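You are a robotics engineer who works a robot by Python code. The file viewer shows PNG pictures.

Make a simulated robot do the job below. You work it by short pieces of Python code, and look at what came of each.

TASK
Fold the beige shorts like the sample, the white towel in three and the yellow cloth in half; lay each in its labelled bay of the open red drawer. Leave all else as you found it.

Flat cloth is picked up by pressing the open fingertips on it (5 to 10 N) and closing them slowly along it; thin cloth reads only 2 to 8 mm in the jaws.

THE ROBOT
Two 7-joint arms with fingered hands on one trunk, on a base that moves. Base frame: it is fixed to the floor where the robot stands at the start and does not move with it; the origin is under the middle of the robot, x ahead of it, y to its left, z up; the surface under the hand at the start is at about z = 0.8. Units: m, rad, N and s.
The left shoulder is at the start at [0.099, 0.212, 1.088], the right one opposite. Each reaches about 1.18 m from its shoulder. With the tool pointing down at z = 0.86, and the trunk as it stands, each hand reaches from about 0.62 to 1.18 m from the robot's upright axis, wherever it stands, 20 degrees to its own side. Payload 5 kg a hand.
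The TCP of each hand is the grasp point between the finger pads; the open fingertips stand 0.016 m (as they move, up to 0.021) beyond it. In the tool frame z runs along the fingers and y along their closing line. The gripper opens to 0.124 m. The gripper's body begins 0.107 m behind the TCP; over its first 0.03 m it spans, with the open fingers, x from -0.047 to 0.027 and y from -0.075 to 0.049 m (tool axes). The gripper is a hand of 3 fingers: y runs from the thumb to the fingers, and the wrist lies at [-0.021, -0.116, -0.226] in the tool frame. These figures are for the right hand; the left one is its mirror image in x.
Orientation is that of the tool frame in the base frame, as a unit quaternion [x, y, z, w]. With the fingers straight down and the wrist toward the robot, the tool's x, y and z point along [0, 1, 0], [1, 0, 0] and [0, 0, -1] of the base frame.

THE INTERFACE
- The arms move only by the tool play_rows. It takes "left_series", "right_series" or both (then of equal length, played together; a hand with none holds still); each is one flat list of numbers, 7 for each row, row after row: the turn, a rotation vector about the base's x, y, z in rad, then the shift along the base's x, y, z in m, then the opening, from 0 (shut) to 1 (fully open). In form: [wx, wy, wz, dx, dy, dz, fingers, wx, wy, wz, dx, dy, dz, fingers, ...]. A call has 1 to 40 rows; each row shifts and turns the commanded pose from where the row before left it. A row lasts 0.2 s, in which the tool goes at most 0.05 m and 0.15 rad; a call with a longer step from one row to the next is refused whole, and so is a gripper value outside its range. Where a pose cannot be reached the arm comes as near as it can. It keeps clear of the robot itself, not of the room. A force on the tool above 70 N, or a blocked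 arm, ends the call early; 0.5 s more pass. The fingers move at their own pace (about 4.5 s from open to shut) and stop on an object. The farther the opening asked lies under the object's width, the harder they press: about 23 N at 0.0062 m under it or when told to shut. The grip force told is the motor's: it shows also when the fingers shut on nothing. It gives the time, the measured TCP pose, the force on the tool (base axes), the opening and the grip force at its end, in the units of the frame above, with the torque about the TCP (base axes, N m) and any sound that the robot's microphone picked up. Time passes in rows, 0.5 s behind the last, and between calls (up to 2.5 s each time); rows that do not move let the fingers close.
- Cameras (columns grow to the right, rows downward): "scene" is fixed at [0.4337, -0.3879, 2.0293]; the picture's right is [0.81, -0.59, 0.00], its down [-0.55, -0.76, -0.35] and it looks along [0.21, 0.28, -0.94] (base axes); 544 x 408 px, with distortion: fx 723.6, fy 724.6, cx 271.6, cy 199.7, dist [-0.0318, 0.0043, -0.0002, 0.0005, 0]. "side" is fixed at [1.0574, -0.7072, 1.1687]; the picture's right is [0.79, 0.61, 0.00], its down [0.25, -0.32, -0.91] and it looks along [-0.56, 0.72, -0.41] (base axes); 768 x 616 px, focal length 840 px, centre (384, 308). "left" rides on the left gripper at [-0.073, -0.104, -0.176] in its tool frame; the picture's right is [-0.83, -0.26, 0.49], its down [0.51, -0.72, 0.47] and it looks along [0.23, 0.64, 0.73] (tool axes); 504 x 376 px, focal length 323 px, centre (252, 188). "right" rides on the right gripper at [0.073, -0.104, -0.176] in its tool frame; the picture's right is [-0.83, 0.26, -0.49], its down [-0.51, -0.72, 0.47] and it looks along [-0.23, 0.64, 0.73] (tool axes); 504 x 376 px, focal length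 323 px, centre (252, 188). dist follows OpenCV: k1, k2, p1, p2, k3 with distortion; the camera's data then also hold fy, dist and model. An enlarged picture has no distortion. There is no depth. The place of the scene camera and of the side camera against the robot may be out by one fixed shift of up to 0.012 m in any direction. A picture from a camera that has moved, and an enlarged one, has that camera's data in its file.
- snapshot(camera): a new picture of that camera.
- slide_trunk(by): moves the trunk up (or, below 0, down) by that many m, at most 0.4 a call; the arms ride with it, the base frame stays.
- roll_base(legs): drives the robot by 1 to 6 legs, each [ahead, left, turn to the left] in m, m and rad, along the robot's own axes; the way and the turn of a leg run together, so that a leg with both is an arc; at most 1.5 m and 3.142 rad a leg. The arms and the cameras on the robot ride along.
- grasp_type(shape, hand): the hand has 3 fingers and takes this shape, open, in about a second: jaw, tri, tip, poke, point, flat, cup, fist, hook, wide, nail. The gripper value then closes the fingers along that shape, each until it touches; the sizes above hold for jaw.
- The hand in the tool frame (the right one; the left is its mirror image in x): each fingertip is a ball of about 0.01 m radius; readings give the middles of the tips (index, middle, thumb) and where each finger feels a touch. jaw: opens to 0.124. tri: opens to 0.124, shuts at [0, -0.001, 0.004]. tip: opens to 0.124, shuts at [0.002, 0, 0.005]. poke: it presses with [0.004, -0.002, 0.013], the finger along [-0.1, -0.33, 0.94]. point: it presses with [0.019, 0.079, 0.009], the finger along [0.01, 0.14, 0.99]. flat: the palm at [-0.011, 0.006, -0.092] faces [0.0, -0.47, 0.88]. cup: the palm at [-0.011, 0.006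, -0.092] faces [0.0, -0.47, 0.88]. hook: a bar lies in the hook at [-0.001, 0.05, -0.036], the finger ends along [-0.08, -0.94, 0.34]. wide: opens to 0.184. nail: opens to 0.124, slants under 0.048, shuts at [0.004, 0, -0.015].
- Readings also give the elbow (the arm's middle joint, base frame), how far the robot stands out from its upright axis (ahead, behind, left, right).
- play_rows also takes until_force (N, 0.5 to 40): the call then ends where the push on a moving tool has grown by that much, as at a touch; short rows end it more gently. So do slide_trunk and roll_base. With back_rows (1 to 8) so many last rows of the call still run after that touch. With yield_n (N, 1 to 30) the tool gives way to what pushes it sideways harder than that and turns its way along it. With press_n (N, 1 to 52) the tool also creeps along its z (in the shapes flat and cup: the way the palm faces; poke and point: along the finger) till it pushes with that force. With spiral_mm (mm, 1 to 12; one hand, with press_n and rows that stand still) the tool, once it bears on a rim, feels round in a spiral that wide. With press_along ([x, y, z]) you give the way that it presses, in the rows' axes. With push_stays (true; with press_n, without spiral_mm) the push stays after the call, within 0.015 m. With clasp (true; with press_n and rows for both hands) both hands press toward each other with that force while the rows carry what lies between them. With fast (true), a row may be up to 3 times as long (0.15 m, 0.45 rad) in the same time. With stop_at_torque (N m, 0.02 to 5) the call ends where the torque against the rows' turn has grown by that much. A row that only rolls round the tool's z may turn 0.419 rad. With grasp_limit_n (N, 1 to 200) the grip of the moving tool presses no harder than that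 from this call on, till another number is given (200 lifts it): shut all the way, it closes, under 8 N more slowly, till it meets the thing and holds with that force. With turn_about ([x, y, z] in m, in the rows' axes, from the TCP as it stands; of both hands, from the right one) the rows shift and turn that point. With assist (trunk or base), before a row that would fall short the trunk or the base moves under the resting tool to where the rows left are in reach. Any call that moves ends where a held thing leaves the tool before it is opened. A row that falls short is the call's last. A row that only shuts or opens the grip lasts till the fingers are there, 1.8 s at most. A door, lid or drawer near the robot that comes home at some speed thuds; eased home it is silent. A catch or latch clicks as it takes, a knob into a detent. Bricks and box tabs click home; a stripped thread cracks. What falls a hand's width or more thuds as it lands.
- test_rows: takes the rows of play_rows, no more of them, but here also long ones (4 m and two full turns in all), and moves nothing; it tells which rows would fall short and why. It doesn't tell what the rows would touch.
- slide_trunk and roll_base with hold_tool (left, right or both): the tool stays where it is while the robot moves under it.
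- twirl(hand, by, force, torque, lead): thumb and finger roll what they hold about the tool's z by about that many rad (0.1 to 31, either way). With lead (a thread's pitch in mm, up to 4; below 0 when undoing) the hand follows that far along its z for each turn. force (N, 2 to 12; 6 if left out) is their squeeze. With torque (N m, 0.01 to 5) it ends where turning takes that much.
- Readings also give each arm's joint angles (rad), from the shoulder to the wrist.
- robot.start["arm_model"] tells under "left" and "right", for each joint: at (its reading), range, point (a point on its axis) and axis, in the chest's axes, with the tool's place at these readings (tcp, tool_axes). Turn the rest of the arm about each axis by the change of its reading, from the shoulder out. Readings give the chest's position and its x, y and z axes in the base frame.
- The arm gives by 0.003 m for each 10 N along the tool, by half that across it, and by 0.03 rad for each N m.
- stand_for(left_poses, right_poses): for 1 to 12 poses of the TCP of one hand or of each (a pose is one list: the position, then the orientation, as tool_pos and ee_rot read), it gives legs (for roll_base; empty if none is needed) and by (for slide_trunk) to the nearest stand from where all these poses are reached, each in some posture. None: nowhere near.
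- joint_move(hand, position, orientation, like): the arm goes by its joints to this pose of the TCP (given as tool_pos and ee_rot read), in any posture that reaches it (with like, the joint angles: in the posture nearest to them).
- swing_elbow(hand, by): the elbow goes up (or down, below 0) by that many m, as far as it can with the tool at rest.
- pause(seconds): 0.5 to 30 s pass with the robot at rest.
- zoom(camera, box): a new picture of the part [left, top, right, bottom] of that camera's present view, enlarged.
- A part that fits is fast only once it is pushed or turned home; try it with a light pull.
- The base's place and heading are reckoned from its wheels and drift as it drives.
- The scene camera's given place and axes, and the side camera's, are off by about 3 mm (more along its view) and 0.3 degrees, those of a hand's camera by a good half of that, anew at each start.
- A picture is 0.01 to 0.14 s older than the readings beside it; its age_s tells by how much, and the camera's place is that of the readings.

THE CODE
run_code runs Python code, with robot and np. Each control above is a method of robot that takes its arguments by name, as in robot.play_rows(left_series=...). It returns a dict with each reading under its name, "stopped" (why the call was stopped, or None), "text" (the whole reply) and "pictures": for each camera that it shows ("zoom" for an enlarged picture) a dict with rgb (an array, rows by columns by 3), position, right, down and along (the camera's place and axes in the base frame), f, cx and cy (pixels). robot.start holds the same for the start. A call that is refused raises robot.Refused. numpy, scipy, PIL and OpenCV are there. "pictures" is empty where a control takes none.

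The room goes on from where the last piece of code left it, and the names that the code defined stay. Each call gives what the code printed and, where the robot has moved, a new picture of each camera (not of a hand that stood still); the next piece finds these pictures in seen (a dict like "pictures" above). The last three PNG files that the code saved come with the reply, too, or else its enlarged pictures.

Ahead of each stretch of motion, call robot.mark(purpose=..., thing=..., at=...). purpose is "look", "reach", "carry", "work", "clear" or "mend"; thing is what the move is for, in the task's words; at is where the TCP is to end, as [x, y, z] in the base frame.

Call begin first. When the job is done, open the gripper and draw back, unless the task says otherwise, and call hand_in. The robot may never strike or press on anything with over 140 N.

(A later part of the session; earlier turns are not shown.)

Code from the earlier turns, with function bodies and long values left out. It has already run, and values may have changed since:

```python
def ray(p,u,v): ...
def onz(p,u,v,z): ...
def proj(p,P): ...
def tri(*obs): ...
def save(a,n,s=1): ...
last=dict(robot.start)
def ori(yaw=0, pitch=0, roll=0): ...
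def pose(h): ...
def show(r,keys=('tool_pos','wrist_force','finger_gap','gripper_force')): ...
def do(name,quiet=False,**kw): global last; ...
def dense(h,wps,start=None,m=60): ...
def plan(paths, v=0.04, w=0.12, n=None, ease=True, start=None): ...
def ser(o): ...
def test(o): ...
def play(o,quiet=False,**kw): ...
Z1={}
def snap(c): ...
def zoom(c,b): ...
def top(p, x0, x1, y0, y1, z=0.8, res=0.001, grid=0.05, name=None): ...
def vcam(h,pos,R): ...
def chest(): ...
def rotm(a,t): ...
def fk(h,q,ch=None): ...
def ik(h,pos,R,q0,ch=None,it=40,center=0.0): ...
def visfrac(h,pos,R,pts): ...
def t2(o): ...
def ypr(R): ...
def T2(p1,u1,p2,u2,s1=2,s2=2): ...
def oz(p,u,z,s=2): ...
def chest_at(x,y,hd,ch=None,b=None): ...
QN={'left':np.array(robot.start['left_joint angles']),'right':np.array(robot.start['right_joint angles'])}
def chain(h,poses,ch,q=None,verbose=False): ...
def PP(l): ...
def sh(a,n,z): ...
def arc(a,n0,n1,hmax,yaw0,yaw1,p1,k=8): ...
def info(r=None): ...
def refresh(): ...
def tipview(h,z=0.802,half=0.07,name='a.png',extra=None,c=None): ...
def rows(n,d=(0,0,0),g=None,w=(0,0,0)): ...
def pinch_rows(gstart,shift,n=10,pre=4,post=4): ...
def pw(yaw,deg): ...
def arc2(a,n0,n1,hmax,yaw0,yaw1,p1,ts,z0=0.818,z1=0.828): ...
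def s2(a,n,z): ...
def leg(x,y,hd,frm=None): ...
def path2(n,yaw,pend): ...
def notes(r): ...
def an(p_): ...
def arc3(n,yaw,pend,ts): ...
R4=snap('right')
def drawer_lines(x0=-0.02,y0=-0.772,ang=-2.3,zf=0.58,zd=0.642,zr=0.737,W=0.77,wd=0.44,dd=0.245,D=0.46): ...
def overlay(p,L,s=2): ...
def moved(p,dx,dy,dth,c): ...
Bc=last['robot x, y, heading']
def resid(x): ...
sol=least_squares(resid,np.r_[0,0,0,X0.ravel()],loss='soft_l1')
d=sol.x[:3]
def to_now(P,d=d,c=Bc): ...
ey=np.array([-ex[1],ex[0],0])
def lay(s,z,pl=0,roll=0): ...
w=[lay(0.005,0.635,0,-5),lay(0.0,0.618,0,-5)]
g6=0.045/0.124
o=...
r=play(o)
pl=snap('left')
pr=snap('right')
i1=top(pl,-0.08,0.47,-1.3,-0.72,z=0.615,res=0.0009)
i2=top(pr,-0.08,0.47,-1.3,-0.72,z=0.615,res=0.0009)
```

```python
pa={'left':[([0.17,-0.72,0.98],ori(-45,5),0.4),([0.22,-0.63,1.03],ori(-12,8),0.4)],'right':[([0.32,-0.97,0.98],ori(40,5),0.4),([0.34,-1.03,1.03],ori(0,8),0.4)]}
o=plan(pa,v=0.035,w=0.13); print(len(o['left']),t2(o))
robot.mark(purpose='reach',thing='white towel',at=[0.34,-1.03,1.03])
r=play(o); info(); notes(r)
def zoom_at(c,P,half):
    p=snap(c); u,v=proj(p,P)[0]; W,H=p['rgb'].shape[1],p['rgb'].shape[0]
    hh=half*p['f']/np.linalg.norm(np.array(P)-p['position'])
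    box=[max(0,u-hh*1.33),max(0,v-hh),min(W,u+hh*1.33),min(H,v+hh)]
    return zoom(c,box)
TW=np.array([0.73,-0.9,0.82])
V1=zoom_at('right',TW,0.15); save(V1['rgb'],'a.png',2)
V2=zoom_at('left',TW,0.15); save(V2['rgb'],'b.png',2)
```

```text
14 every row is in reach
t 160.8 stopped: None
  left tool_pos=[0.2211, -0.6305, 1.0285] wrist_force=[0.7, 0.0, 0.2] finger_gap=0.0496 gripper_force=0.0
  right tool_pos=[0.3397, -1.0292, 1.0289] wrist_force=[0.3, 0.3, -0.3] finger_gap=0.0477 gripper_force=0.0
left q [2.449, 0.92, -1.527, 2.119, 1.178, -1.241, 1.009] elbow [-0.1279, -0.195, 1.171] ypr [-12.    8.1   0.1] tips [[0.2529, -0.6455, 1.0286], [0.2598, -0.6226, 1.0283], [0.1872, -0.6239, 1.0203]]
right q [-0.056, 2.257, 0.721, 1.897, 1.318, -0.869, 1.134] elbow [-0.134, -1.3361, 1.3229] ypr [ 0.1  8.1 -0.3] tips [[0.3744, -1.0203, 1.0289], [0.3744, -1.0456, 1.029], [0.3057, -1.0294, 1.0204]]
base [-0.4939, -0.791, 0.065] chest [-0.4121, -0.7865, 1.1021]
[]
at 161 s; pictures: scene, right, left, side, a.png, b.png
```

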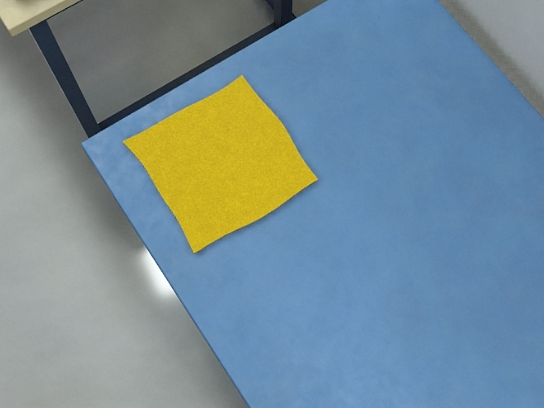

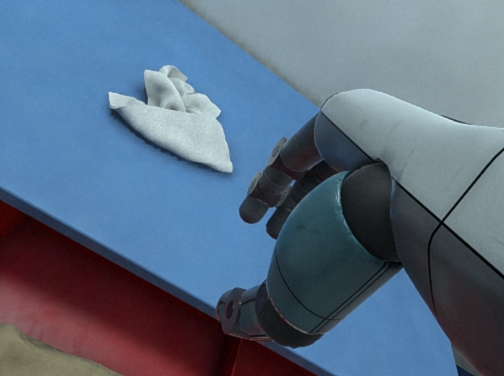

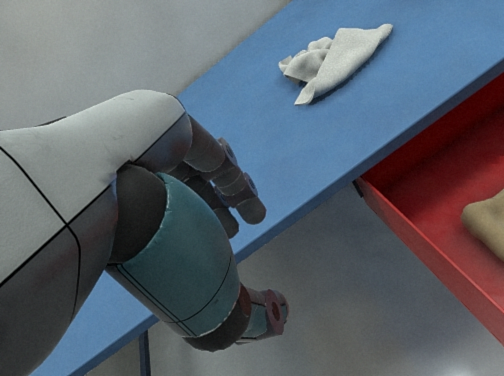

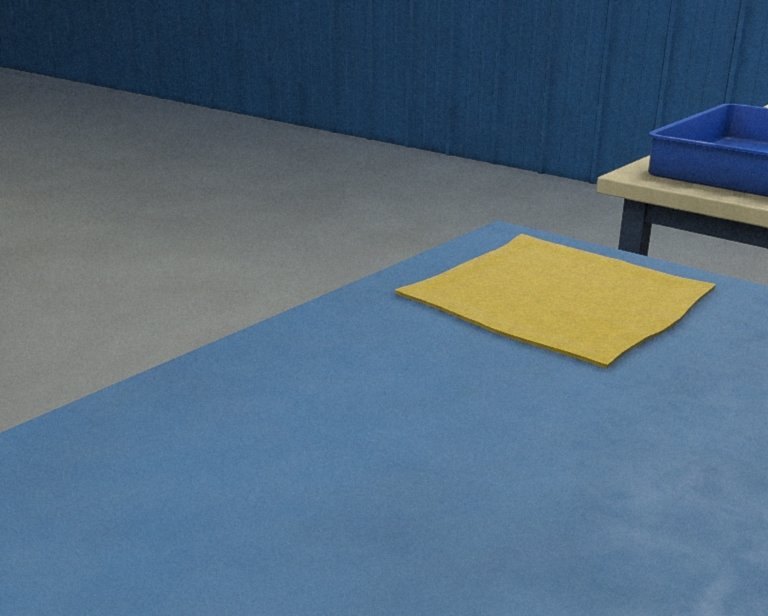

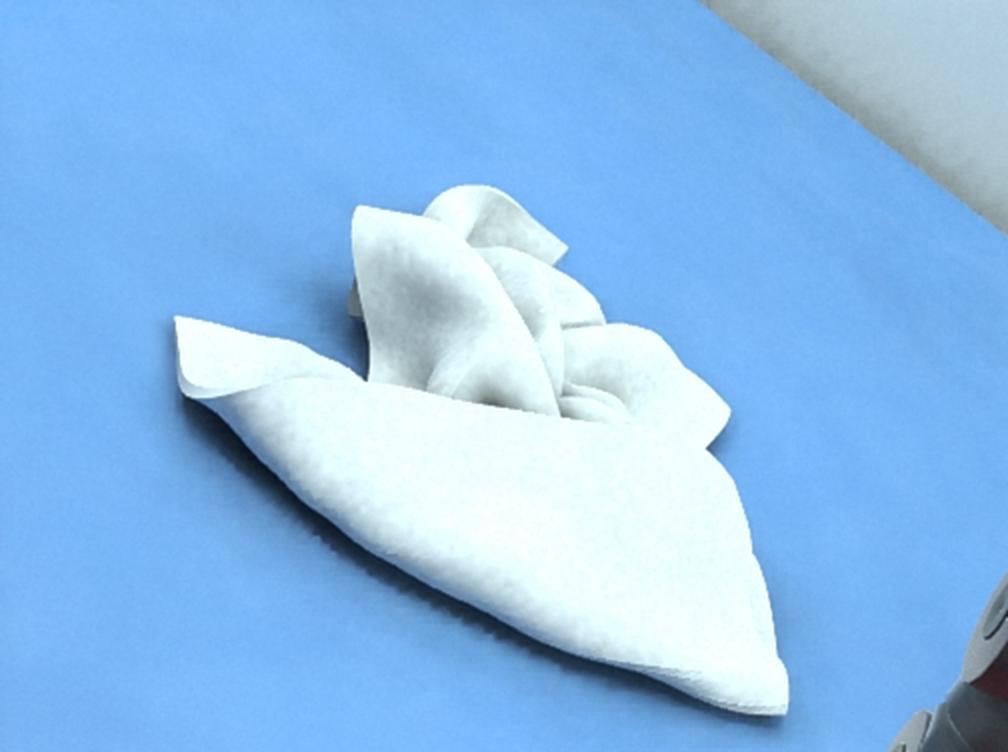

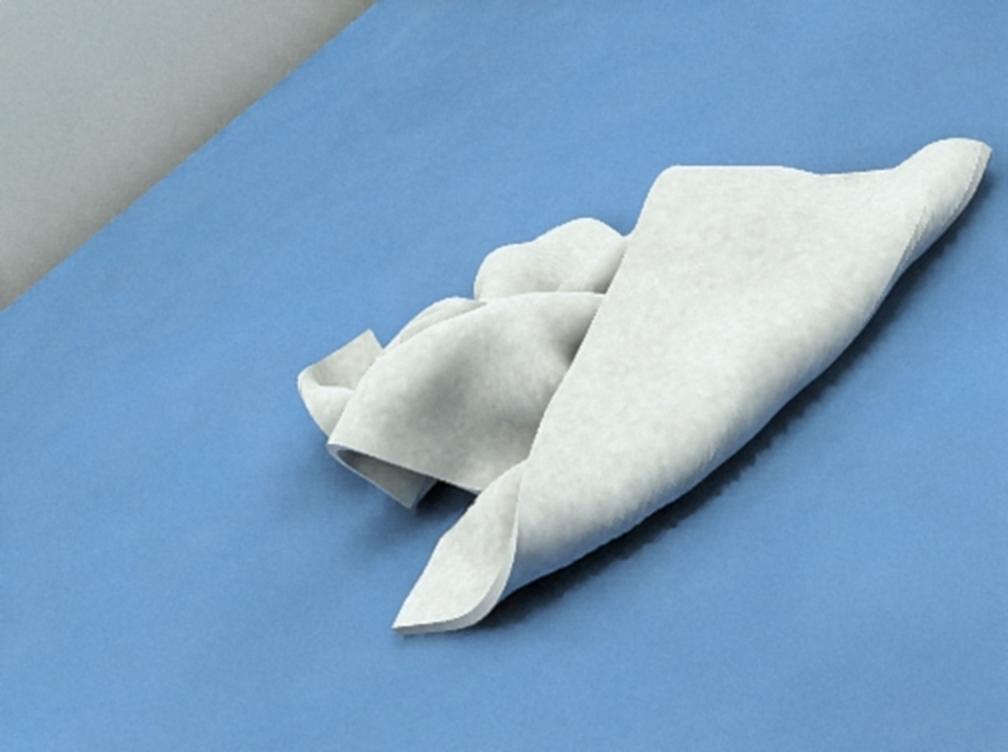

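```python
Zt=Z1['b']; dnow=d if len(np.shape(d))==1 and len(d)==3 and abs(d[2])<0.1 else sol.x[:3]
dnow=sol.x[:3]
v1,v2=moved(V1,*dnow,Bc),moved(V2,*dnow,Bc)
def T3(*o): X,e=tri(*[(p,u/2,v/2) for p,u,v in o]); return X,np.round(e,4)
print('A',T3((v1,175,317),(v2,393,628),(Zt,355,668)))
print('D',T3((v1,567,247),(v2,370,329),(Zt,255,145)))
print('E',T3((v1,730,411),(Zt,432,90)))
print('C',T3((v1,350,315),(v2,412,507),(Zt,335,461)))
print('tip right',T3((v1,787,713),(v2,991,148),(Zt,831,300)))
print('B top',T3((v2,667,167),(Zt,665,215)),T3((v2,667,167),(v1,690,432)))
# epipolar curves of band-edge points picked in the first view
def epi(pa_,uv,pb_,zs=np.arange(0.80,0.89,0.01)):
    o_,dd=ray(pa_,uv[0]/2,uv[1]/2); return [(round(z,2),(proj(pb_,o_+dd*(z-o_[2])/dd[2])[0]*2).round().tolist()) for z in zs]
for uv in [(630,195),(672,240),(640,350),(612,430),(590,560),(560,670),(490,697)]:
    print(uv,'v2',epi(Zt,uv,v2,np.arange(0.81,0.88,0.02))); print('      v1',epi(Zt,uv,v1,np.arange(0.81,0.88,0.02)))
```

```text
A (array([ 0.6769, -0.8025,  0.7966]), array([0.0027, 0.0089, 0.008 ]))
D (array([ 0.8344, -0.8898,  0.8142]), array([0.0038, 0.0094, 0.0075]))
E (array([ 0.8303, -0.9794,  0.794 ]), array([0.0031, 0.0031]))
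C (array([ 0.7315, -0.8431,  0.7978]), array([0.0032, 0.0091, 0.0078]))
tip right (array([ 0.6645, -1.0577,  0.8018]), array([0.0035, 0.007 , 0.0058]))
B top (array([ 0.7269, -0.9845,  0.8382]), array([0.006, 0.006])) (array([ 0.6919, -0.9707,  0.8645]), array([0.003, 0.003]))
(630, 195) v2 [(np.float64(0.81), [691.0, 218.0]), (np.float64(0.83), [635.0, 210.0]), (np.float64(0.85), [576.0, 202.0]), (np.float64(0.87), [515.0, 193.0])]
      v1 [(np.float64(0.81), [724.0, 510.0]), (np.float64(0.83), [701.0, 452.0]), (np.float64(0.85), [676.0, 391.0]), (np.float64(0.87), [649.0, 325.0])]
(672, 240) v2 [(np.float64(0.81), [729.0, 230.0]), (np.float64(0.83), [670.0, 222.0]), (np.float64(0.85), [609.0, 213.0]), (np.float64(0.87), [546.0, 204.0])]
      v1 [(np.float64(0.81), [707.0, 541.0]), (np.float64(0.83), [683.0, 482.0]), (np.float64(0.85), [657.0, 418.0]), (np.float64(0.87), [630.0, 350.0])]
(640, 350) v2 [(np.float64(0.81), [658.0, 337.0]), (np.float64(0.83), [600.0, 326.0]), (np.float64(0.85), [539.0, 315.0]), (np.float64(0.87), [476.0, 304.0])]
      v1 [(np.float64(0.81), [574.0, 504.0]), (np.float64(0.83), [549.0, 441.0]), (np.float64(0.85), [523.0, 375.0]), (np.float64(0.87), [495.0, 304.0])]
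(612, 430) v2 [(np.float64(0.81), [605.0, 412.0]), (np.float64(0.83), [547.0, 399.0]), (np.float64(0.85), [487.0, 387.0]), (np.float64(0.87), [424.0, 374.0])]
      v1 [(np.float64(0.81), [476.0, 473.0]), (np.float64(0.83), [452.0, 409.0]), (np.float64(0.85), [425.0, 341.0]), (np.float64(0.87), [397.0, 268.0])]
(590, 560) v2 [(np.float64(0.81), [549.0, 515.0]), (np.float64(0.83), [491.0, 501.0]), (np.float64(0.85), [430.0, 486.0]), (np.float64(0.87), [367.0, 470.0])]
      v1 [(np.float64(0.81), [333.0, 443.0]), (np.float64(0.83), [308.0, 376.0]), (np.float64(0.85), [281.0, 304.0]), (np.float64(0.87), [253.0, 227.0])]
(560, 670) v2 [(np.float64(0.81), [494.0, 601.0]), (np.float64(0.83), [435.0, 585.0]), (np.float64(0.85), [375.0, 568.0]), (np.float64(0.87), [312.0, 550.0])]
      v1 [(np.float64(0.81), [209.0, 409.0]), (np.float64(0.83), [184.0, 339.0]), (np.float64(0.85), [157.0, 265.0]), (np.float64(0.87), [128.0, 185.0])]
(490, 697) v2 [(np.float64(0.81), [425.0, 639.0]), (np.float64(0.83), [369.0, 622.0]), (np.float64(0.85), [310.0, 604.0]), (np.float64(0.87), [250.0, 586.0])]
      v1 [(np.float64(0.81), [155.0, 355.0]), (np.float64(0.83), [130.0, 286.0]), (np.float64(0.85), [104.0, 212.0]), (np.float64(0.87), [75.0, 133.0])]
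at 161 s; pictures: none, as the robot has not moved
```

```python
GA=([0.685,-0.815,0.82],ori(-45)); GB=([0.72,-0.975,0.83],ori(25))
for st in [(0.02,-0.34,-35),(0.05,-0.36,-30),(0.0,-0.36,-25)]:
    ch=chest_at(*st); print(st,chain('left',[GA],ch,q=np.array(last['left_joint angles']),verbose=True),chain('right',[GB],ch,q=np.array(last['right_joint angles']),verbose=True))
legs=[leg(-0.40,-0.40,-8),leg(0.02,-0.34,-32,frm=(-0.40,-0.40,-8))]; print(legs)
robot.mark(purpose='reach',thing='white towel',at=[0.56,-1.02,1.03])
r=do('roll_base',legs=legs); info(); notes(r)
TW=np.array([0.72,-0.91,0.82])
V3=zoom_at('right',TW,0.14); save(V3['rgb'],'a.png',2)
V4=zoom_at('left',TW,0.14); save(V4['rgb'],'b.png',2)
```

```text
left [ 0.68 -0.82  0.82] [ 2.2   0.55 -1.66  1.78  0.95 -1.19  1.19] 0.0 0.74 elbow [ 0.7  -0.28  1.09] wrist [ 0.62 -0.72  1.05]
   right [ 0.72 -0.98  0.83] [-0.82  2.57  1.26  1.2   2.13 -0.82 -0.63] 0.0001 0.0 elbow [ 0.19 -1.    1.13] wrist [ 0.62 -1.04  1.06]
(0.02, -0.34, -35) 0.7360506278929713 0.00035644994911310235
   left [ 0.68 -0.82  0.82] [ 2.2   0.47 -1.67  1.82  0.94 -1.21  1.23] 0.0 0.69 elbow [ 0.72 -0.29  1.09] wrist [ 0.62 -0.72  1.05]
   right [ 0.72 -0.98  0.83] [-0.7   2.39  1.1   1.41  2.14 -0.72 -0.56] 0.0 0.18 elbow [ 0.19 -1.04  1.16] wrist [ 0.62 -1.04  1.06]
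(0.05, -0.36, -30) 0.6943192963248495 0.17580403709903525
   left [ 0.68 -0.82  0.82] [ 2.19  0.37 -1.66  1.66  0.99 -1.14  1.1 ] 0.0 0.77 elbow [ 0.65 -0.28  1.08] wrist [ 0.62 -0.72  1.05]
   right [ 0.72 -0.98  0.83] [-0.71  2.37  1.1   1.33  2.16 -0.74 -0.58] 0.0 0.2 elbow [ 0.19 -1.03  1.16] wrist [ 0.62 -1.04  1.06]
(0.0, -0.36, -25) 0.7665713820037514 0.20042438985340771
[[0.07938700724988322, 0.39491937711917, -0.20462634015954637], [0.37689909580264597, 0.20149991913317591, -0.4188790204786391]]
t 167.1 stopped: None
  left tool_pos=[0.6861, -0.6377, 1.0301] wrist_force=[0.0, -0.2, 0.3] finger_gap=0.0496 gripper_force=0.0
  right tool_pos=[0.5464, -1.03, 1.03] wrist_force=[0.3, 0.2, 0.0] finger_gap=0.0477 gripper_force=0.0
left q [2.449, 0.922, -1.525, 2.121, 1.178, -1.241, 1.011] elbow [0.664, -0.0809, 1.1711] ypr [-48.3   8.2   0.2] tips [[0.7028, -0.6686, 1.0302], [0.7219, -0.6543, 1.03], [0.6627, -0.6123, 1.0218]]
right q [-0.056, 2.257, 0.721, 1.895, 1.318, -0.869, 1.134] elbow [-0.0161, -0.9971, 1.3228] ypr [-36.1   8.1  -0.3] tips [[0.5797, -1.0433, 1.0301], [0.5647, -1.0637, 1.0301], [0.5188, -1.01, 1.0215]]
base [0.0169, -0.344, -0.565] chest [0.0834, -0.3894, 1.1023]
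[]
at 167 s; pictures: scene, right, left, side, a.png, b.png
```

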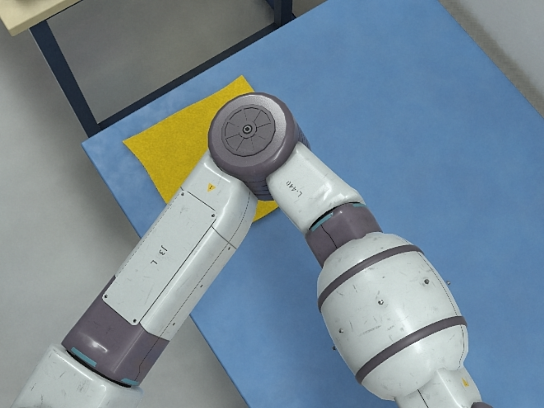

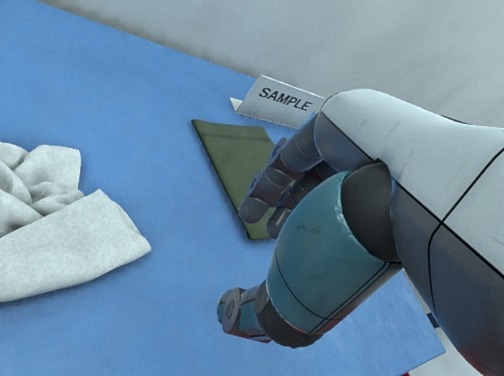

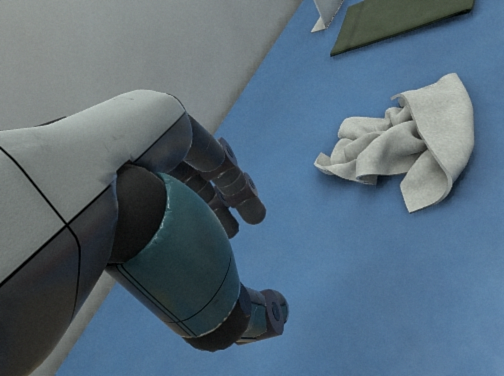

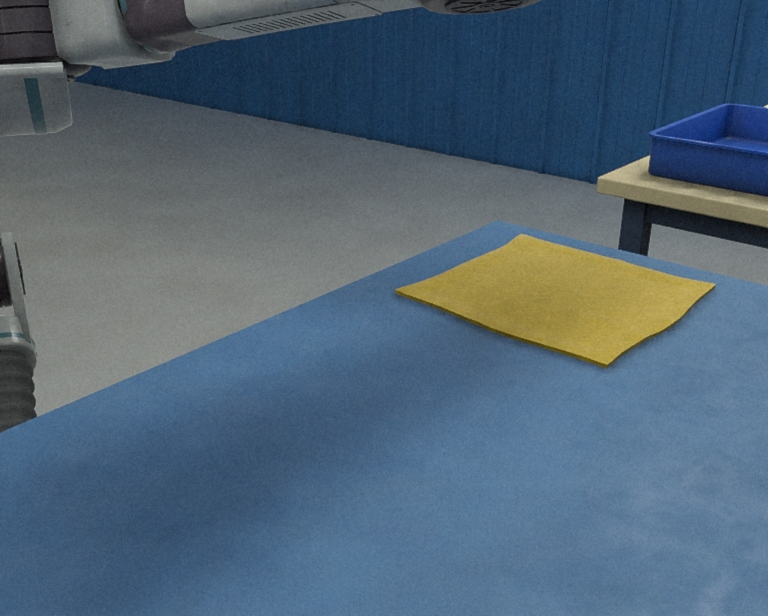

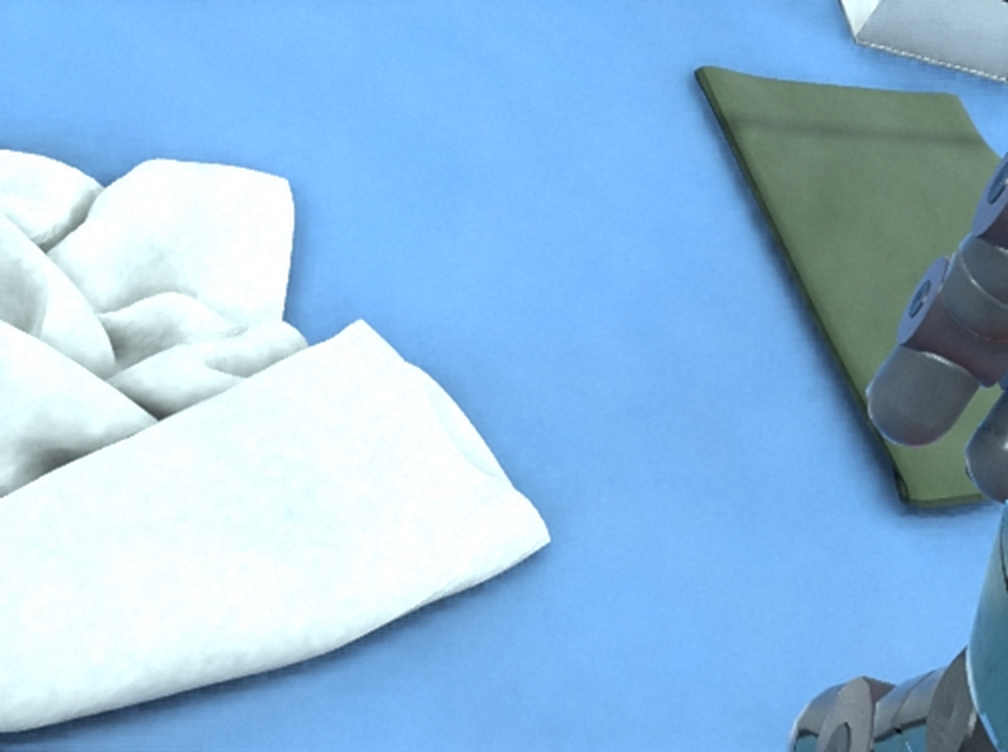

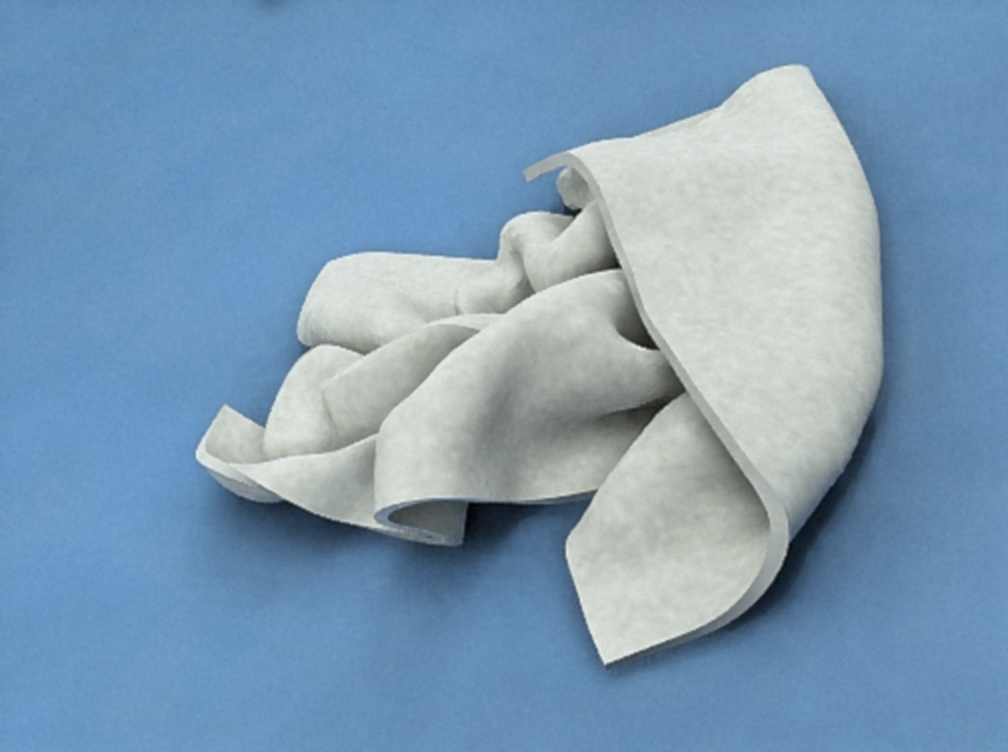

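```python
print('B',T3((V3,360,320),(V4,524,170)),'tip',T3((V3,550,541),(V4,806,67)),'E',T3((V3,290,181),(V4,330,262)))
def on_line(pa_,uv,pb_,l0,l1):
    o_,dd=ray(pa_,uv[0]/2,uv[1]/2); best=None
    for z in np.arange(0.80,0.88,0.0005):
        P=o_+dd*(z-o_[2])/dd[2]; q_=proj(pb_,P)[0]*2; t=np.array(l1)-l0; e=abs(t[0]*(q_[1]-l0[1])-t[1]*(q_[0]-l0[0]))/np.linalg.norm(t)
        if best is None or e<best[0]: best=(e,P,q_)
    return best[1],best[2].round()
for uv in [(568,153),(600,195),(622,250),(648,320),(690,380)]: print(uv,on_line(V4,uv,V3,np.array([360,320]),np.array([0,495])))
for uv in [(606,662),(566,545),(720,622),(780,530),(690,395)]: print('A side',uv,oz(V4,uv,0.804),oz(V4,uv,0.815))
print('bump',T3((V3,290,325),(V4,520,218)))
top(V4,0.58,0.88,-1.1,-0.75,z=0.804,res=0.0004,grid=0.02,name='a.png')
top(V3,0.58,0.88,-1.1,-0.75,z=0.836,res=0.0004,grid=0.02,name='b.png')
```

```text
B (array([ 0.7312, -0.997 ,  0.8353]), array([0.0014, 0.0014])) tip (array([ 0.653 , -1.0551,  0.8143]), array([0.0013, 0.0013])) E (array([ 0.8133, -0.9869,  0.8088]), array([0.0014, 0.0014]))
(568, 153) (array([ 0.7032, -0.9714,  0.8615]), array([298., 350.]))
(600, 195) (array([ 0.6882, -0.9483,  0.8625]), array([214., 391.]))
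(622, 250) (array([ 0.6789, -0.9285,  0.857 ]), array([129., 432.]))
(648, 320) (array([ 0.6685, -0.9055,  0.8495]), array([ 21., 484.]))
(690, 380) (array([ 0.6526, -0.8807,  0.85  ]), array([-109.,  548.]))
A side (606, 662) [ 0.6706 -0.8112  0.804 ] [ 0.667  -0.8049  0.815 ]
A side (566, 545) [ 0.6909 -0.8527  0.804 ] [ 0.6868 -0.8453  0.815 ]
A side (720, 622) [ 0.6431 -0.8281  0.804 ] [ 0.6404 -0.8213  0.815 ]
A side (780, 530) [ 0.6328 -0.8613  0.804 ] [ 0.6304 -0.8536  0.815 ]
A side (690, 395) [ 0.6658 -0.9137  0.804 ] [ 0.6624 -0.9045  0.815 ]
bump (array([ 0.7291, -0.9756,  0.8328]), array([0.0024, 0.0024]))
at 167 s; pictures: a.png, b.png
```

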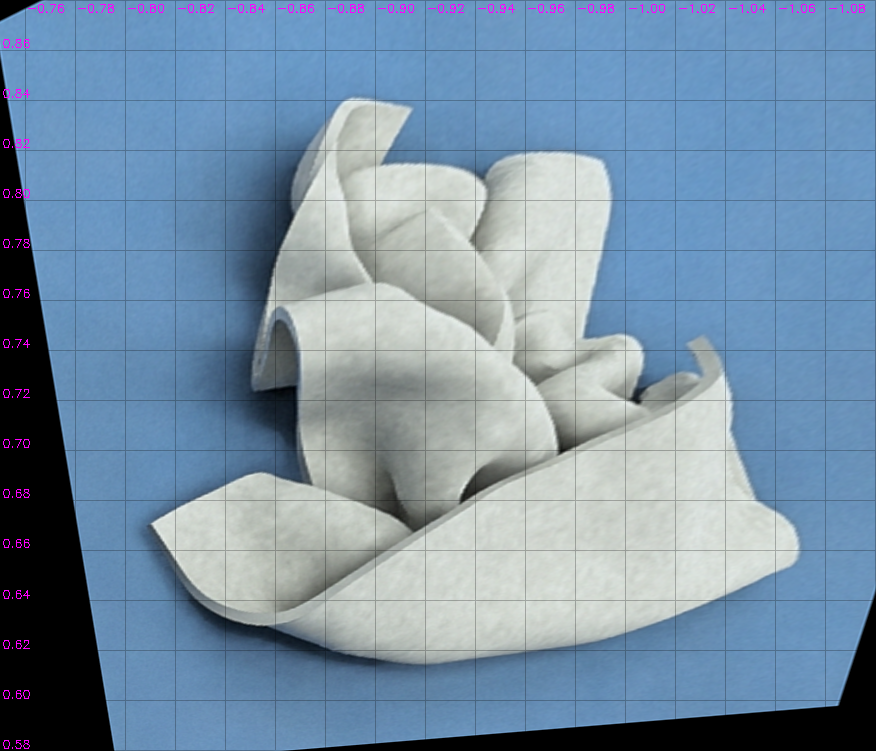

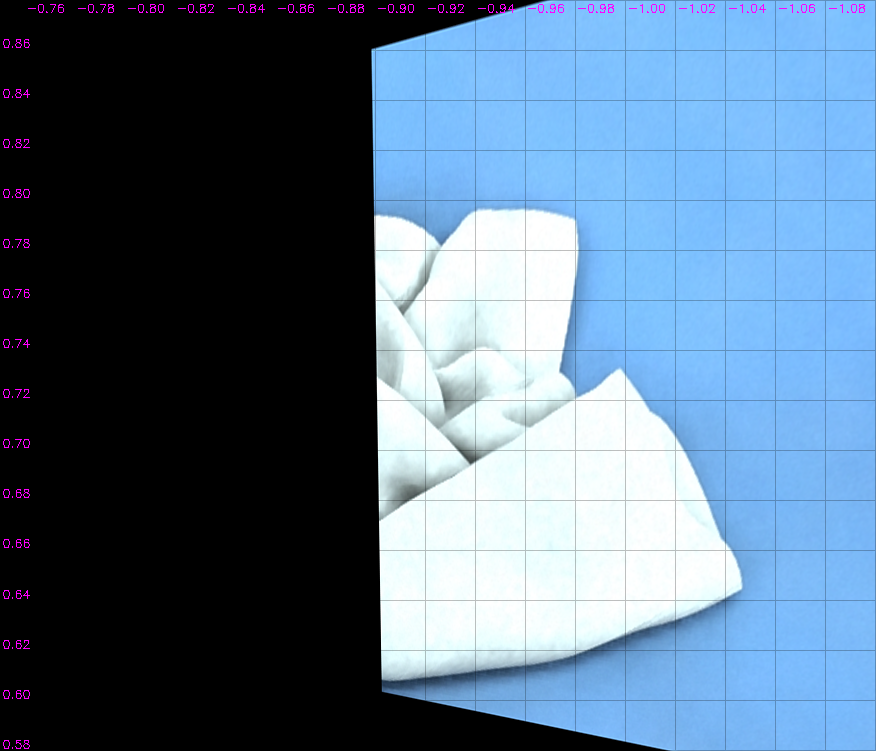

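```python
RB=ori(40,-25); PB=np.array([0.699,-0.984,0.855]); zB=RB.apply([0,0,1])
YA=-62; RA=ori(YA,1); uA=np.array([np.cos(np.radians(YA)),np.sin(np.radians(YA)),0])
PA=np.array([0.653,-0.8215,0])+uA*0.026
gB=0.045/0.124; gA=0.036/0.124
pa={'left':[(PA+[0,0.02,0.90],RA,gA),(PA+[0,0,0.85],RA,gA)],'right':[(PB-zB*0.1,ori(30,-15),gB),(PB-zB*0.05,RB,gB)]}
print(t2(plan(pa,v=0.035)))
pb={'left':[(PA+[0,0,0.82],RA),([0.70,-0.76,1.1],ori(-45,15)),([0.70,-0.66,1.36],ori(-35,35))],'right':[(PB,RB),([0.62,-0.97,1.1],ori(0,10)),([0.58,-0.85,1.36],ori(-30,35))]}
print(t2(plan({h:pa[h]+pb[h] for h in pa},v=0.06,w=0.2)))
for q_ in (np.array(last['right_joint angles']),QN['right']):
    chain('right',[(w[0],w[1]) for w in pa['right']+pb['right']],chest(),q=q_,verbose=True)
chain('left',[(w[0],w[1]) for w in pa['left']+pb['left']],chest(),q=np.array(last['left_joint angles']),verbose=True)
```

```text
right hand would fall short: row 10, 11, 12, 13, 14 (row 10: joint 2 at its end (1 is at the shoulder); short by 0.009 m and 0.052 rad; another posture of the arm reaches the last pose; with assist the robot looks for a place from which the rows are in reach)
right hand would fall short: row 7, 8, 9, 10 (row 7: joint 2 at its end (1 is at the shoulder); short by 0.03 m and 0.175 rad; another posture of the arm reaches the last pose; with assist the robot looks for a place from which the rows are in reach)
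   right [ 0.73 -0.96  0.95] [-1.    2.57  1.93  1.15  1.54 -1.44 -0.42] 0.0718 0.0 elbow [ 0.21 -1.    1.08] wrist [ 0.64 -1.04  1.2 ]
   right [ 0.72 -0.97  0.9 ] [-1.04  2.57  1.93  1.13  1.46 -1.56 -0.57] 0.1011 0.0 elbow [ 0.21 -1.    1.06] wrist [ 0.64 -1.05  1.16]
   right [ 0.7  -0.98  0.86] [-1.1   2.57  1.93  1.14  1.44 -1.53 -0.61] 0.0769 0.0 elbow [ 0.21 -1.    1.04] wrist [ 0.64 -1.05  1.11]
   right [ 0.62 -0.97  1.1 ] [-0.84  2.23  1.87  1.67  1.5  -1.15  0.23] 0.0002 0.32 elbow [ 0.06 -1.05  1.14] wrist [ 0.47 -0.99  1.3 ]
   right [ 0.58 -0.85  1.36] [-0.38  2.34  1.79  1.94  1.04 -1.43  1.1 ] 0.0001 0.23 elbow [ 0.06 -1.01  1.29] wrist [ 0.38 -0.76  1.48]
   right [ 0.73 -0.96  0.95] [ 2.03  0.38 -0.92  1.03  1.31 -1.64 -0.53] 0.0 0.36 elbow [ 0.29 -0.95  1.04] wrist [ 0.7  -1.    1.19]
   right [ 0.72 -0.97  0.9 ] [ 2.06  0.36 -1.08  0.96  1.34 -1.69 -0.72] 0.0 0.31 elbow [ 0.3  -0.94  1.04] wrist [ 0.72 -0.99  1.15]
   right [ 0.7  -0.98  0.86] [ 2.02  0.42 -1.13  1.01  1.38 -1.63 -0.72] 0.0 0.38 elbow [ 0.27 -0.95  1.03] wrist [ 0.71 -1.01  1.11]
   right [ 0.62 -0.97  1.1 ] [ 2.03  0.81 -0.86  1.67  1.33 -1.36  0.2 ] 0.0 0.64 elbow [ 0.1  -1.04  1.06] wrist [ 0.47 -0.99  1.3 ]
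   right [ 0.58 -0.85  1.36] [ 2.43  0.69 -0.92  1.94  0.87 -1.67  0.93] 0.0 0.34 elbow [ 0.15 -1.01  1.2 ] wrist [ 0.38 -0.76  1.48]
   left [ 0.67 -0.82  0.9 ] [ 2.26  0.53 -1.59  1.75  1.16 -1.09  0.82] 0.0 0.7 elbow [ 0.69 -0.27  1.12] wrist [ 0.63 -0.71  1.12]
   left [ 0.67 -0.84  0.85] [ 2.19  0.49 -1.59  1.71  1.09 -1.06  0.83] 0.0 0.78 elbow [ 0.68 -0.29  1.08] wrist [ 0.63 -0.73  1.07]
   left [ 0.67 -0.84  0.82] [ 2.13  0.49 -1.59  1.7   1.03 -1.05  0.83] 0.0 0.81 elbow [ 0.68 -0.29  1.06] wrist [ 0.63 -0.73  1.04]
   left [ 0.7  -0.76  1.1 ] [ 2.41  0.66 -1.4   1.91  1.04 -1.34  1.07] 0.0 0.56 elbow [ 0.68 -0.2   1.18] wrist [ 0.59 -0.62  1.29]
   left [ 0.7  -0.66  1.36] [ 2.63  0.74 -1.19  1.94  0.97 -1.54  1.06] 0.0 0.34 elbow [ 0.65 -0.15  1.26] wrist [ 0.53 -0.51  1.48]
at 167 s; pictures: scene, side
```

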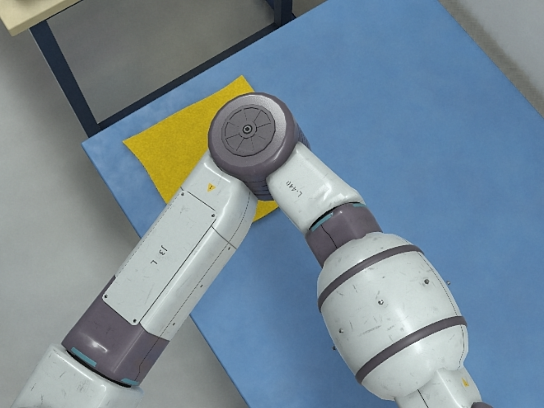

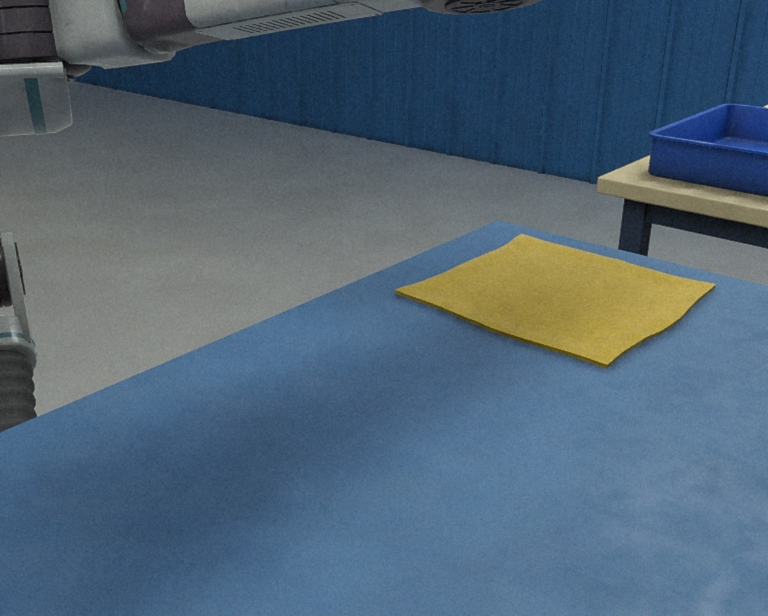

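```python
p_=PB-zB*0.13; R=RB
q0=np.array(last['right_joint angles']); q,e,m,pt=ik('right',p_,R,[2.03,0.38,-0.92,1.03,1.31,-1.64,-0.53],center=0.1); print(p_,q,e,m)
for t in np.linspace(0,1,7):
    a_=fk('right',q0+(q-q0)*t); print(a_[0],a_[3][3],a_[3][5])
```

```text
[ 0.7411 -0.9487  0.9728] [ 2.1616  0.2659 -1.0599  0.8357  1.3403 -1.7571 -0.7285] 1.3720314722872394e-05 0.24999880067313662
[ 0.5464 -1.0303  1.0303] [-0.017  -0.9966  1.3229] [ 0.4161 -0.9602  1.2373]
[ 0.3328 -1.2696  1.077 ] [-0.1802 -0.998   1.2515] [ 0.2339 -1.1527  1.2802]
[ 0.1817 -1.356   0.9648] [-0.2424 -0.9996  1.1077] [ 0.0979 -1.271   1.1894]
[ 0.221  -1.3297  0.8067] [-0.1786 -1.0112  0.9672] [ 0.1287 -1.3209  1.0436]
[ 0.4046 -1.2312  0.7422] [-0.0163 -1.019   0.9041] [ 0.3228 -1.2952  0.9744]
[ 0.6062 -1.0941  0.8109] [ 0.1776 -0.9938  0.9529] [ 0.5692 -1.1774  1.0484]
[ 0.7411 -0.9487  0.9728] [ 0.3301 -0.909   1.0914] [ 0.7475 -0.9713  1.2261]
at 167 s; pictures: none, as the robot has not moved
```

```python
p_=PB-zB*0.155+[-0.015,-0.01,0]; R=ori(35,-20)
q,e,m,pt=ik('right',p_,R,[2.03,0.38,-0.92,1.03,1.31,-1.64,-0.53],center=0.1); print(p_,q,e,m)
robot.mark(purpose='reach',thing='white towel, raised corner',at=p_.tolist())
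try:
    r=do('joint_move',hand='right',position=p_.tolist(),orientation=R.as_quat().tolist(),like=q.tolist()); info(); notes(r)
except robot.Refused as e: print('refused',e)
```

```text
[ 0.7342 -0.9519  0.9955] [ 2.1511  0.319  -1.0036  0.9116  1.3609 -1.7325 -0.6242] 1.3269374097810868e-05 0.27461982012430175
t 175.9 stopped: None
  left tool_pos=[0.688, -0.6382, 1.0291] wrist_force=[0.1, -0.3, 0.6] finger_gap=0.0496 gripper_force=0.0
  right tool_pos=[0.7345, -0.9516, 0.9958] wrist_force=[0.3, -0.1, -0.2] finger_gap=0.0477 gripper_force=0.1
left q [2.45, 0.922, -1.525, 2.121, 1.18, -1.243, 1.009] elbow [0.664, -0.0809, 1.1711] ypr [-48.3   8.1   0.1] tips [[0.7047, -0.6691, 1.0292], [0.7238, -0.6548, 1.0289], [0.6646, -0.6129, 1.0208]]
right q [2.166, 0.33, -1.042, 0.918, 1.396, -1.719, -0.616] elbow [0.3101, -0.9309, 1.0929] ypr [ 35.  -20.    0.1] tips [[0.7545, -0.9267, 0.9795], [0.7689, -0.9475, 0.9794], [0.7067, -0.9712, 1.0044]]
base [0.0136, -0.3466, -0.562] chest [0.0853, -0.3901, 1.1019]
[]
at 176 s; pictures: scene, right, side
```

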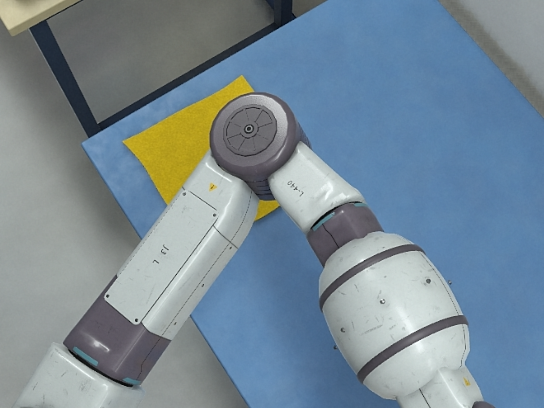

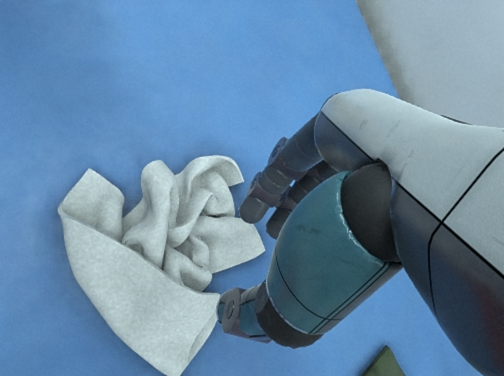

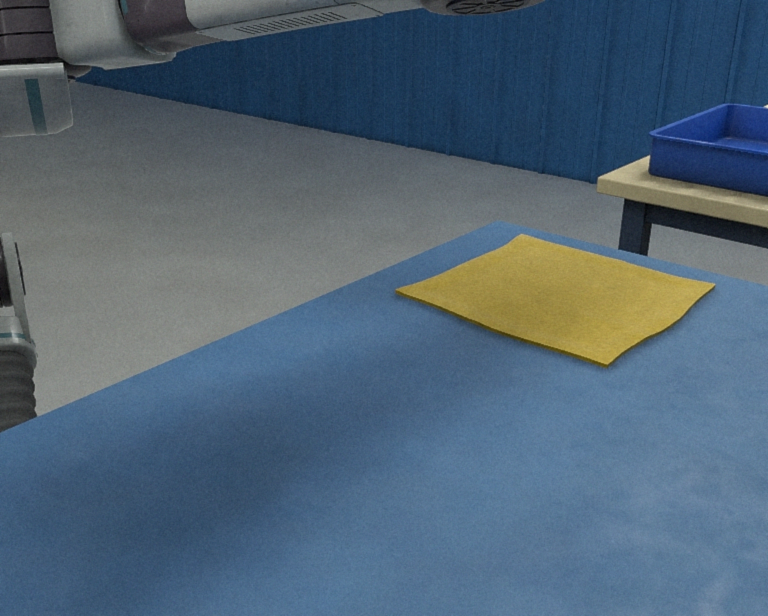

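```python
V5=zoom('right',[40,140,290,376]); save(V5['rgb'],'a.png',2)
V6=zoom_at('left',TW,0.14); save(V6['rgb'],'b.png',2)
for nm,P in [('A',[0.6706,-0.8112,0.804]),('B',[0.7312,-0.997,0.8353]),('e1',[0.7032,-0.9714,0.8615]),('e2',[0.6789,-0.9285,0.857])]: print(nm,proj(V5,P)*2,proj(V6,P)*2)
```

```text
A [[254.2737 103.0983]] [[607.3226 662.3764]]
B [[660.1193 495.9539]] [[520.5161 166.5175]]
e1 [[568.3209 479.2375]] [[568.8032 150.9861]]
e2 [[432.5625 393.973 ]] [[623.4062 248.4405]]
at 176 s; pictures: a.png, b.png
```

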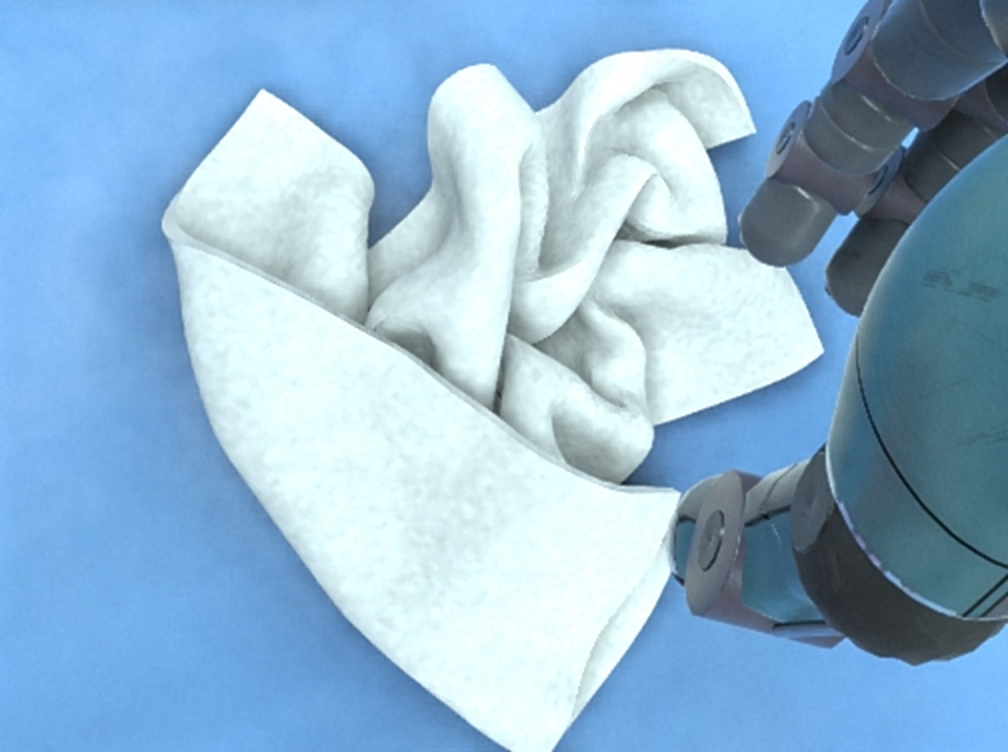

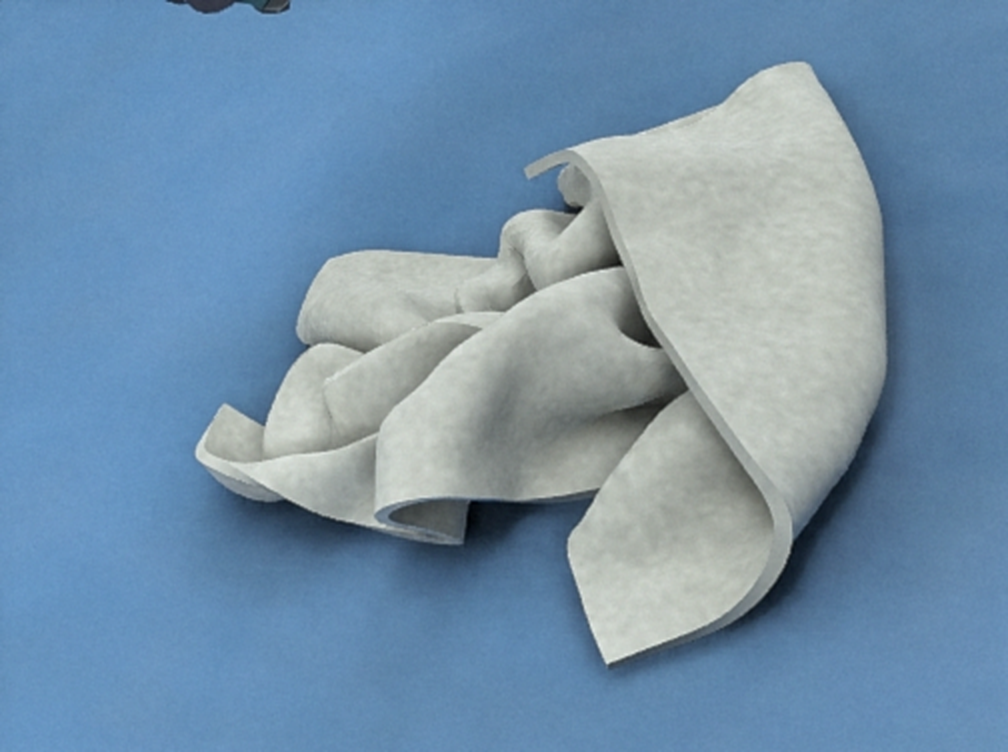

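```python
print('A',T3((V5,263,89),(V6,608,661)),'B',T3((V5,679,491),(V6,525,169)),'B via V3',T3((V5,679,491),(V3,360,320)))
for uv in [(566,150),(585,165),(602,195),(622,250)]: print(uv,on_line(V6,uv,V5,np.array([679,491]),np.array([615,486])),on_line(V6,uv,V5,np.array([615,486]),np.array([500,415])))
print('bump',T3((V5,640,430),(V6,520,215)))
```

```text
A (array([ 0.6724, -0.8093,  0.8068]), array([0.0028, 0.0028])) B (array([ 0.7356, -1.0013,  0.8295]), array([0.0034, 0.0034])) B via V3 (array([ 0.7399, -1.0009,  0.8253]), array([0.0004, 0.0004]))
(566, 150) (array([ 0.7049, -0.9738,  0.86  ]), array([576., 483.])) (array([ 0.6957, -0.9511,  0.8795]), array([526., 436.]))
(585, 165) (array([ 0.6992, -0.9703,  0.8555]), array([552., 481.])) (array([ 0.6884, -0.943 ,  0.8795]), array([491., 424.]))
(602, 195) (array([ 0.6965, -0.9698,  0.842 ]), array([537., 480.])) (array([ 0.6806, -0.9289,  0.8795]), array([444., 393.]))
(622, 250) (array([ 0.6964, -0.9725,  0.813 ]), array([527., 479.])) (array([ 0.6706, -0.9055,  0.879 ]), array([374., 337.]))
bump (array([ 0.7318, -0.9756,  0.831 ]), array([0.0041, 0.0041]))
at 176 s; pictures: none, as the robot has not moved
```

```python
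Es=[on_line(V5,uv,V3,np.array([360,320]),np.array([0,495]))[0] for uv in [(679,491),(645,488),(615,485),(580,472),(540,448),(490,410),(430,368)]]
for e_ in Es: print(e_,np.linalg.norm(e_-Es[0]).round(3))
```

```text
[ 0.7396 -1.001   0.8265] 0.0
[ 0.7272 -0.9912  0.8385] 0.02
[ 0.7171 -0.983   0.8485] 0.036
[ 0.7084 -0.9727  0.853 ] 0.05
[ 0.7007 -0.9597  0.8525] 0.062
[ 0.6927 -0.942   0.8465] 0.078
[ 0.6823 -0.9214  0.8415] 0.099
at 176 s; pictures: none, as the robot has not moved
```

```python
RB=ori(40,-18,4); PB=np.array([0.710,-0.989,0.849]); zB=RB.apply([0,0,1]); gB=0.038/0.124
PA=np.array([0.654,-0.8205,0])+uA*0.026
pa={'left':[(PA+[0,0.015,0.90],RA,gA),(PA+[0,0,0.842],RA,gA)],'right':[(PB-zB*0.06,RB,gB),(PB,RB,gB)]}
o=plan(pa,v=0.025); print(len(o['left']),t2(o))
robot.mark(purpose='reach',thing='white towel, the two corners of a short edge',at=PB.tolist())
r=play(o); info(); notes(r)
save(zoom('left',[180,40,504,340])['rgb'],'a.png',2); save(zoom('right',[60,130,360,376])['rgb'],'b.png',2); tipview('left',z=0.804,name='c.png')
```

```text
14 every row is in reach
t 179.2 stopped: None
  left tool_pos=[0.666, -0.8436, 0.8423] wrist_force=[0.2, -0.2, 0.6] finger_gap=0.0365 gripper_force=0.1
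  right tool_pos=[0.7102, -0.9894, 0.8477] wrist_force=[0.4, 0.1, -0.4] finger_gap=0.0382 gripper_force=0.0
left q [2.211, 0.494, -1.642, 1.714, 1.091, -1.021, 0.857] elbow [0.6869, -0.2888, 1.0941] ypr [-61.9   1.   -0.3] tips [[0.6715, -0.8715, 0.8377], [0.6932, -0.8612, 0.8374], [0.6528, -0.8184, 0.8381]]
right q [1.988, 0.41, -1.054, 0.935, 1.431, -1.597, -0.763] elbow [0.275, -0.9519, 1.0139] ypr [ 39.7 -17.9   3.7] tips [[0.7244, -0.9662, 0.8347], [0.7395, -0.9843, 0.8326], [0.6875, -1.0079, 0.8531]]
base [0.0136, -0.3466, -0.562] chest [0.0854, -0.39, 1.1023]
[]
at 179 s; pictures: scene, right, left, side, a.png, b.png, c.png
```

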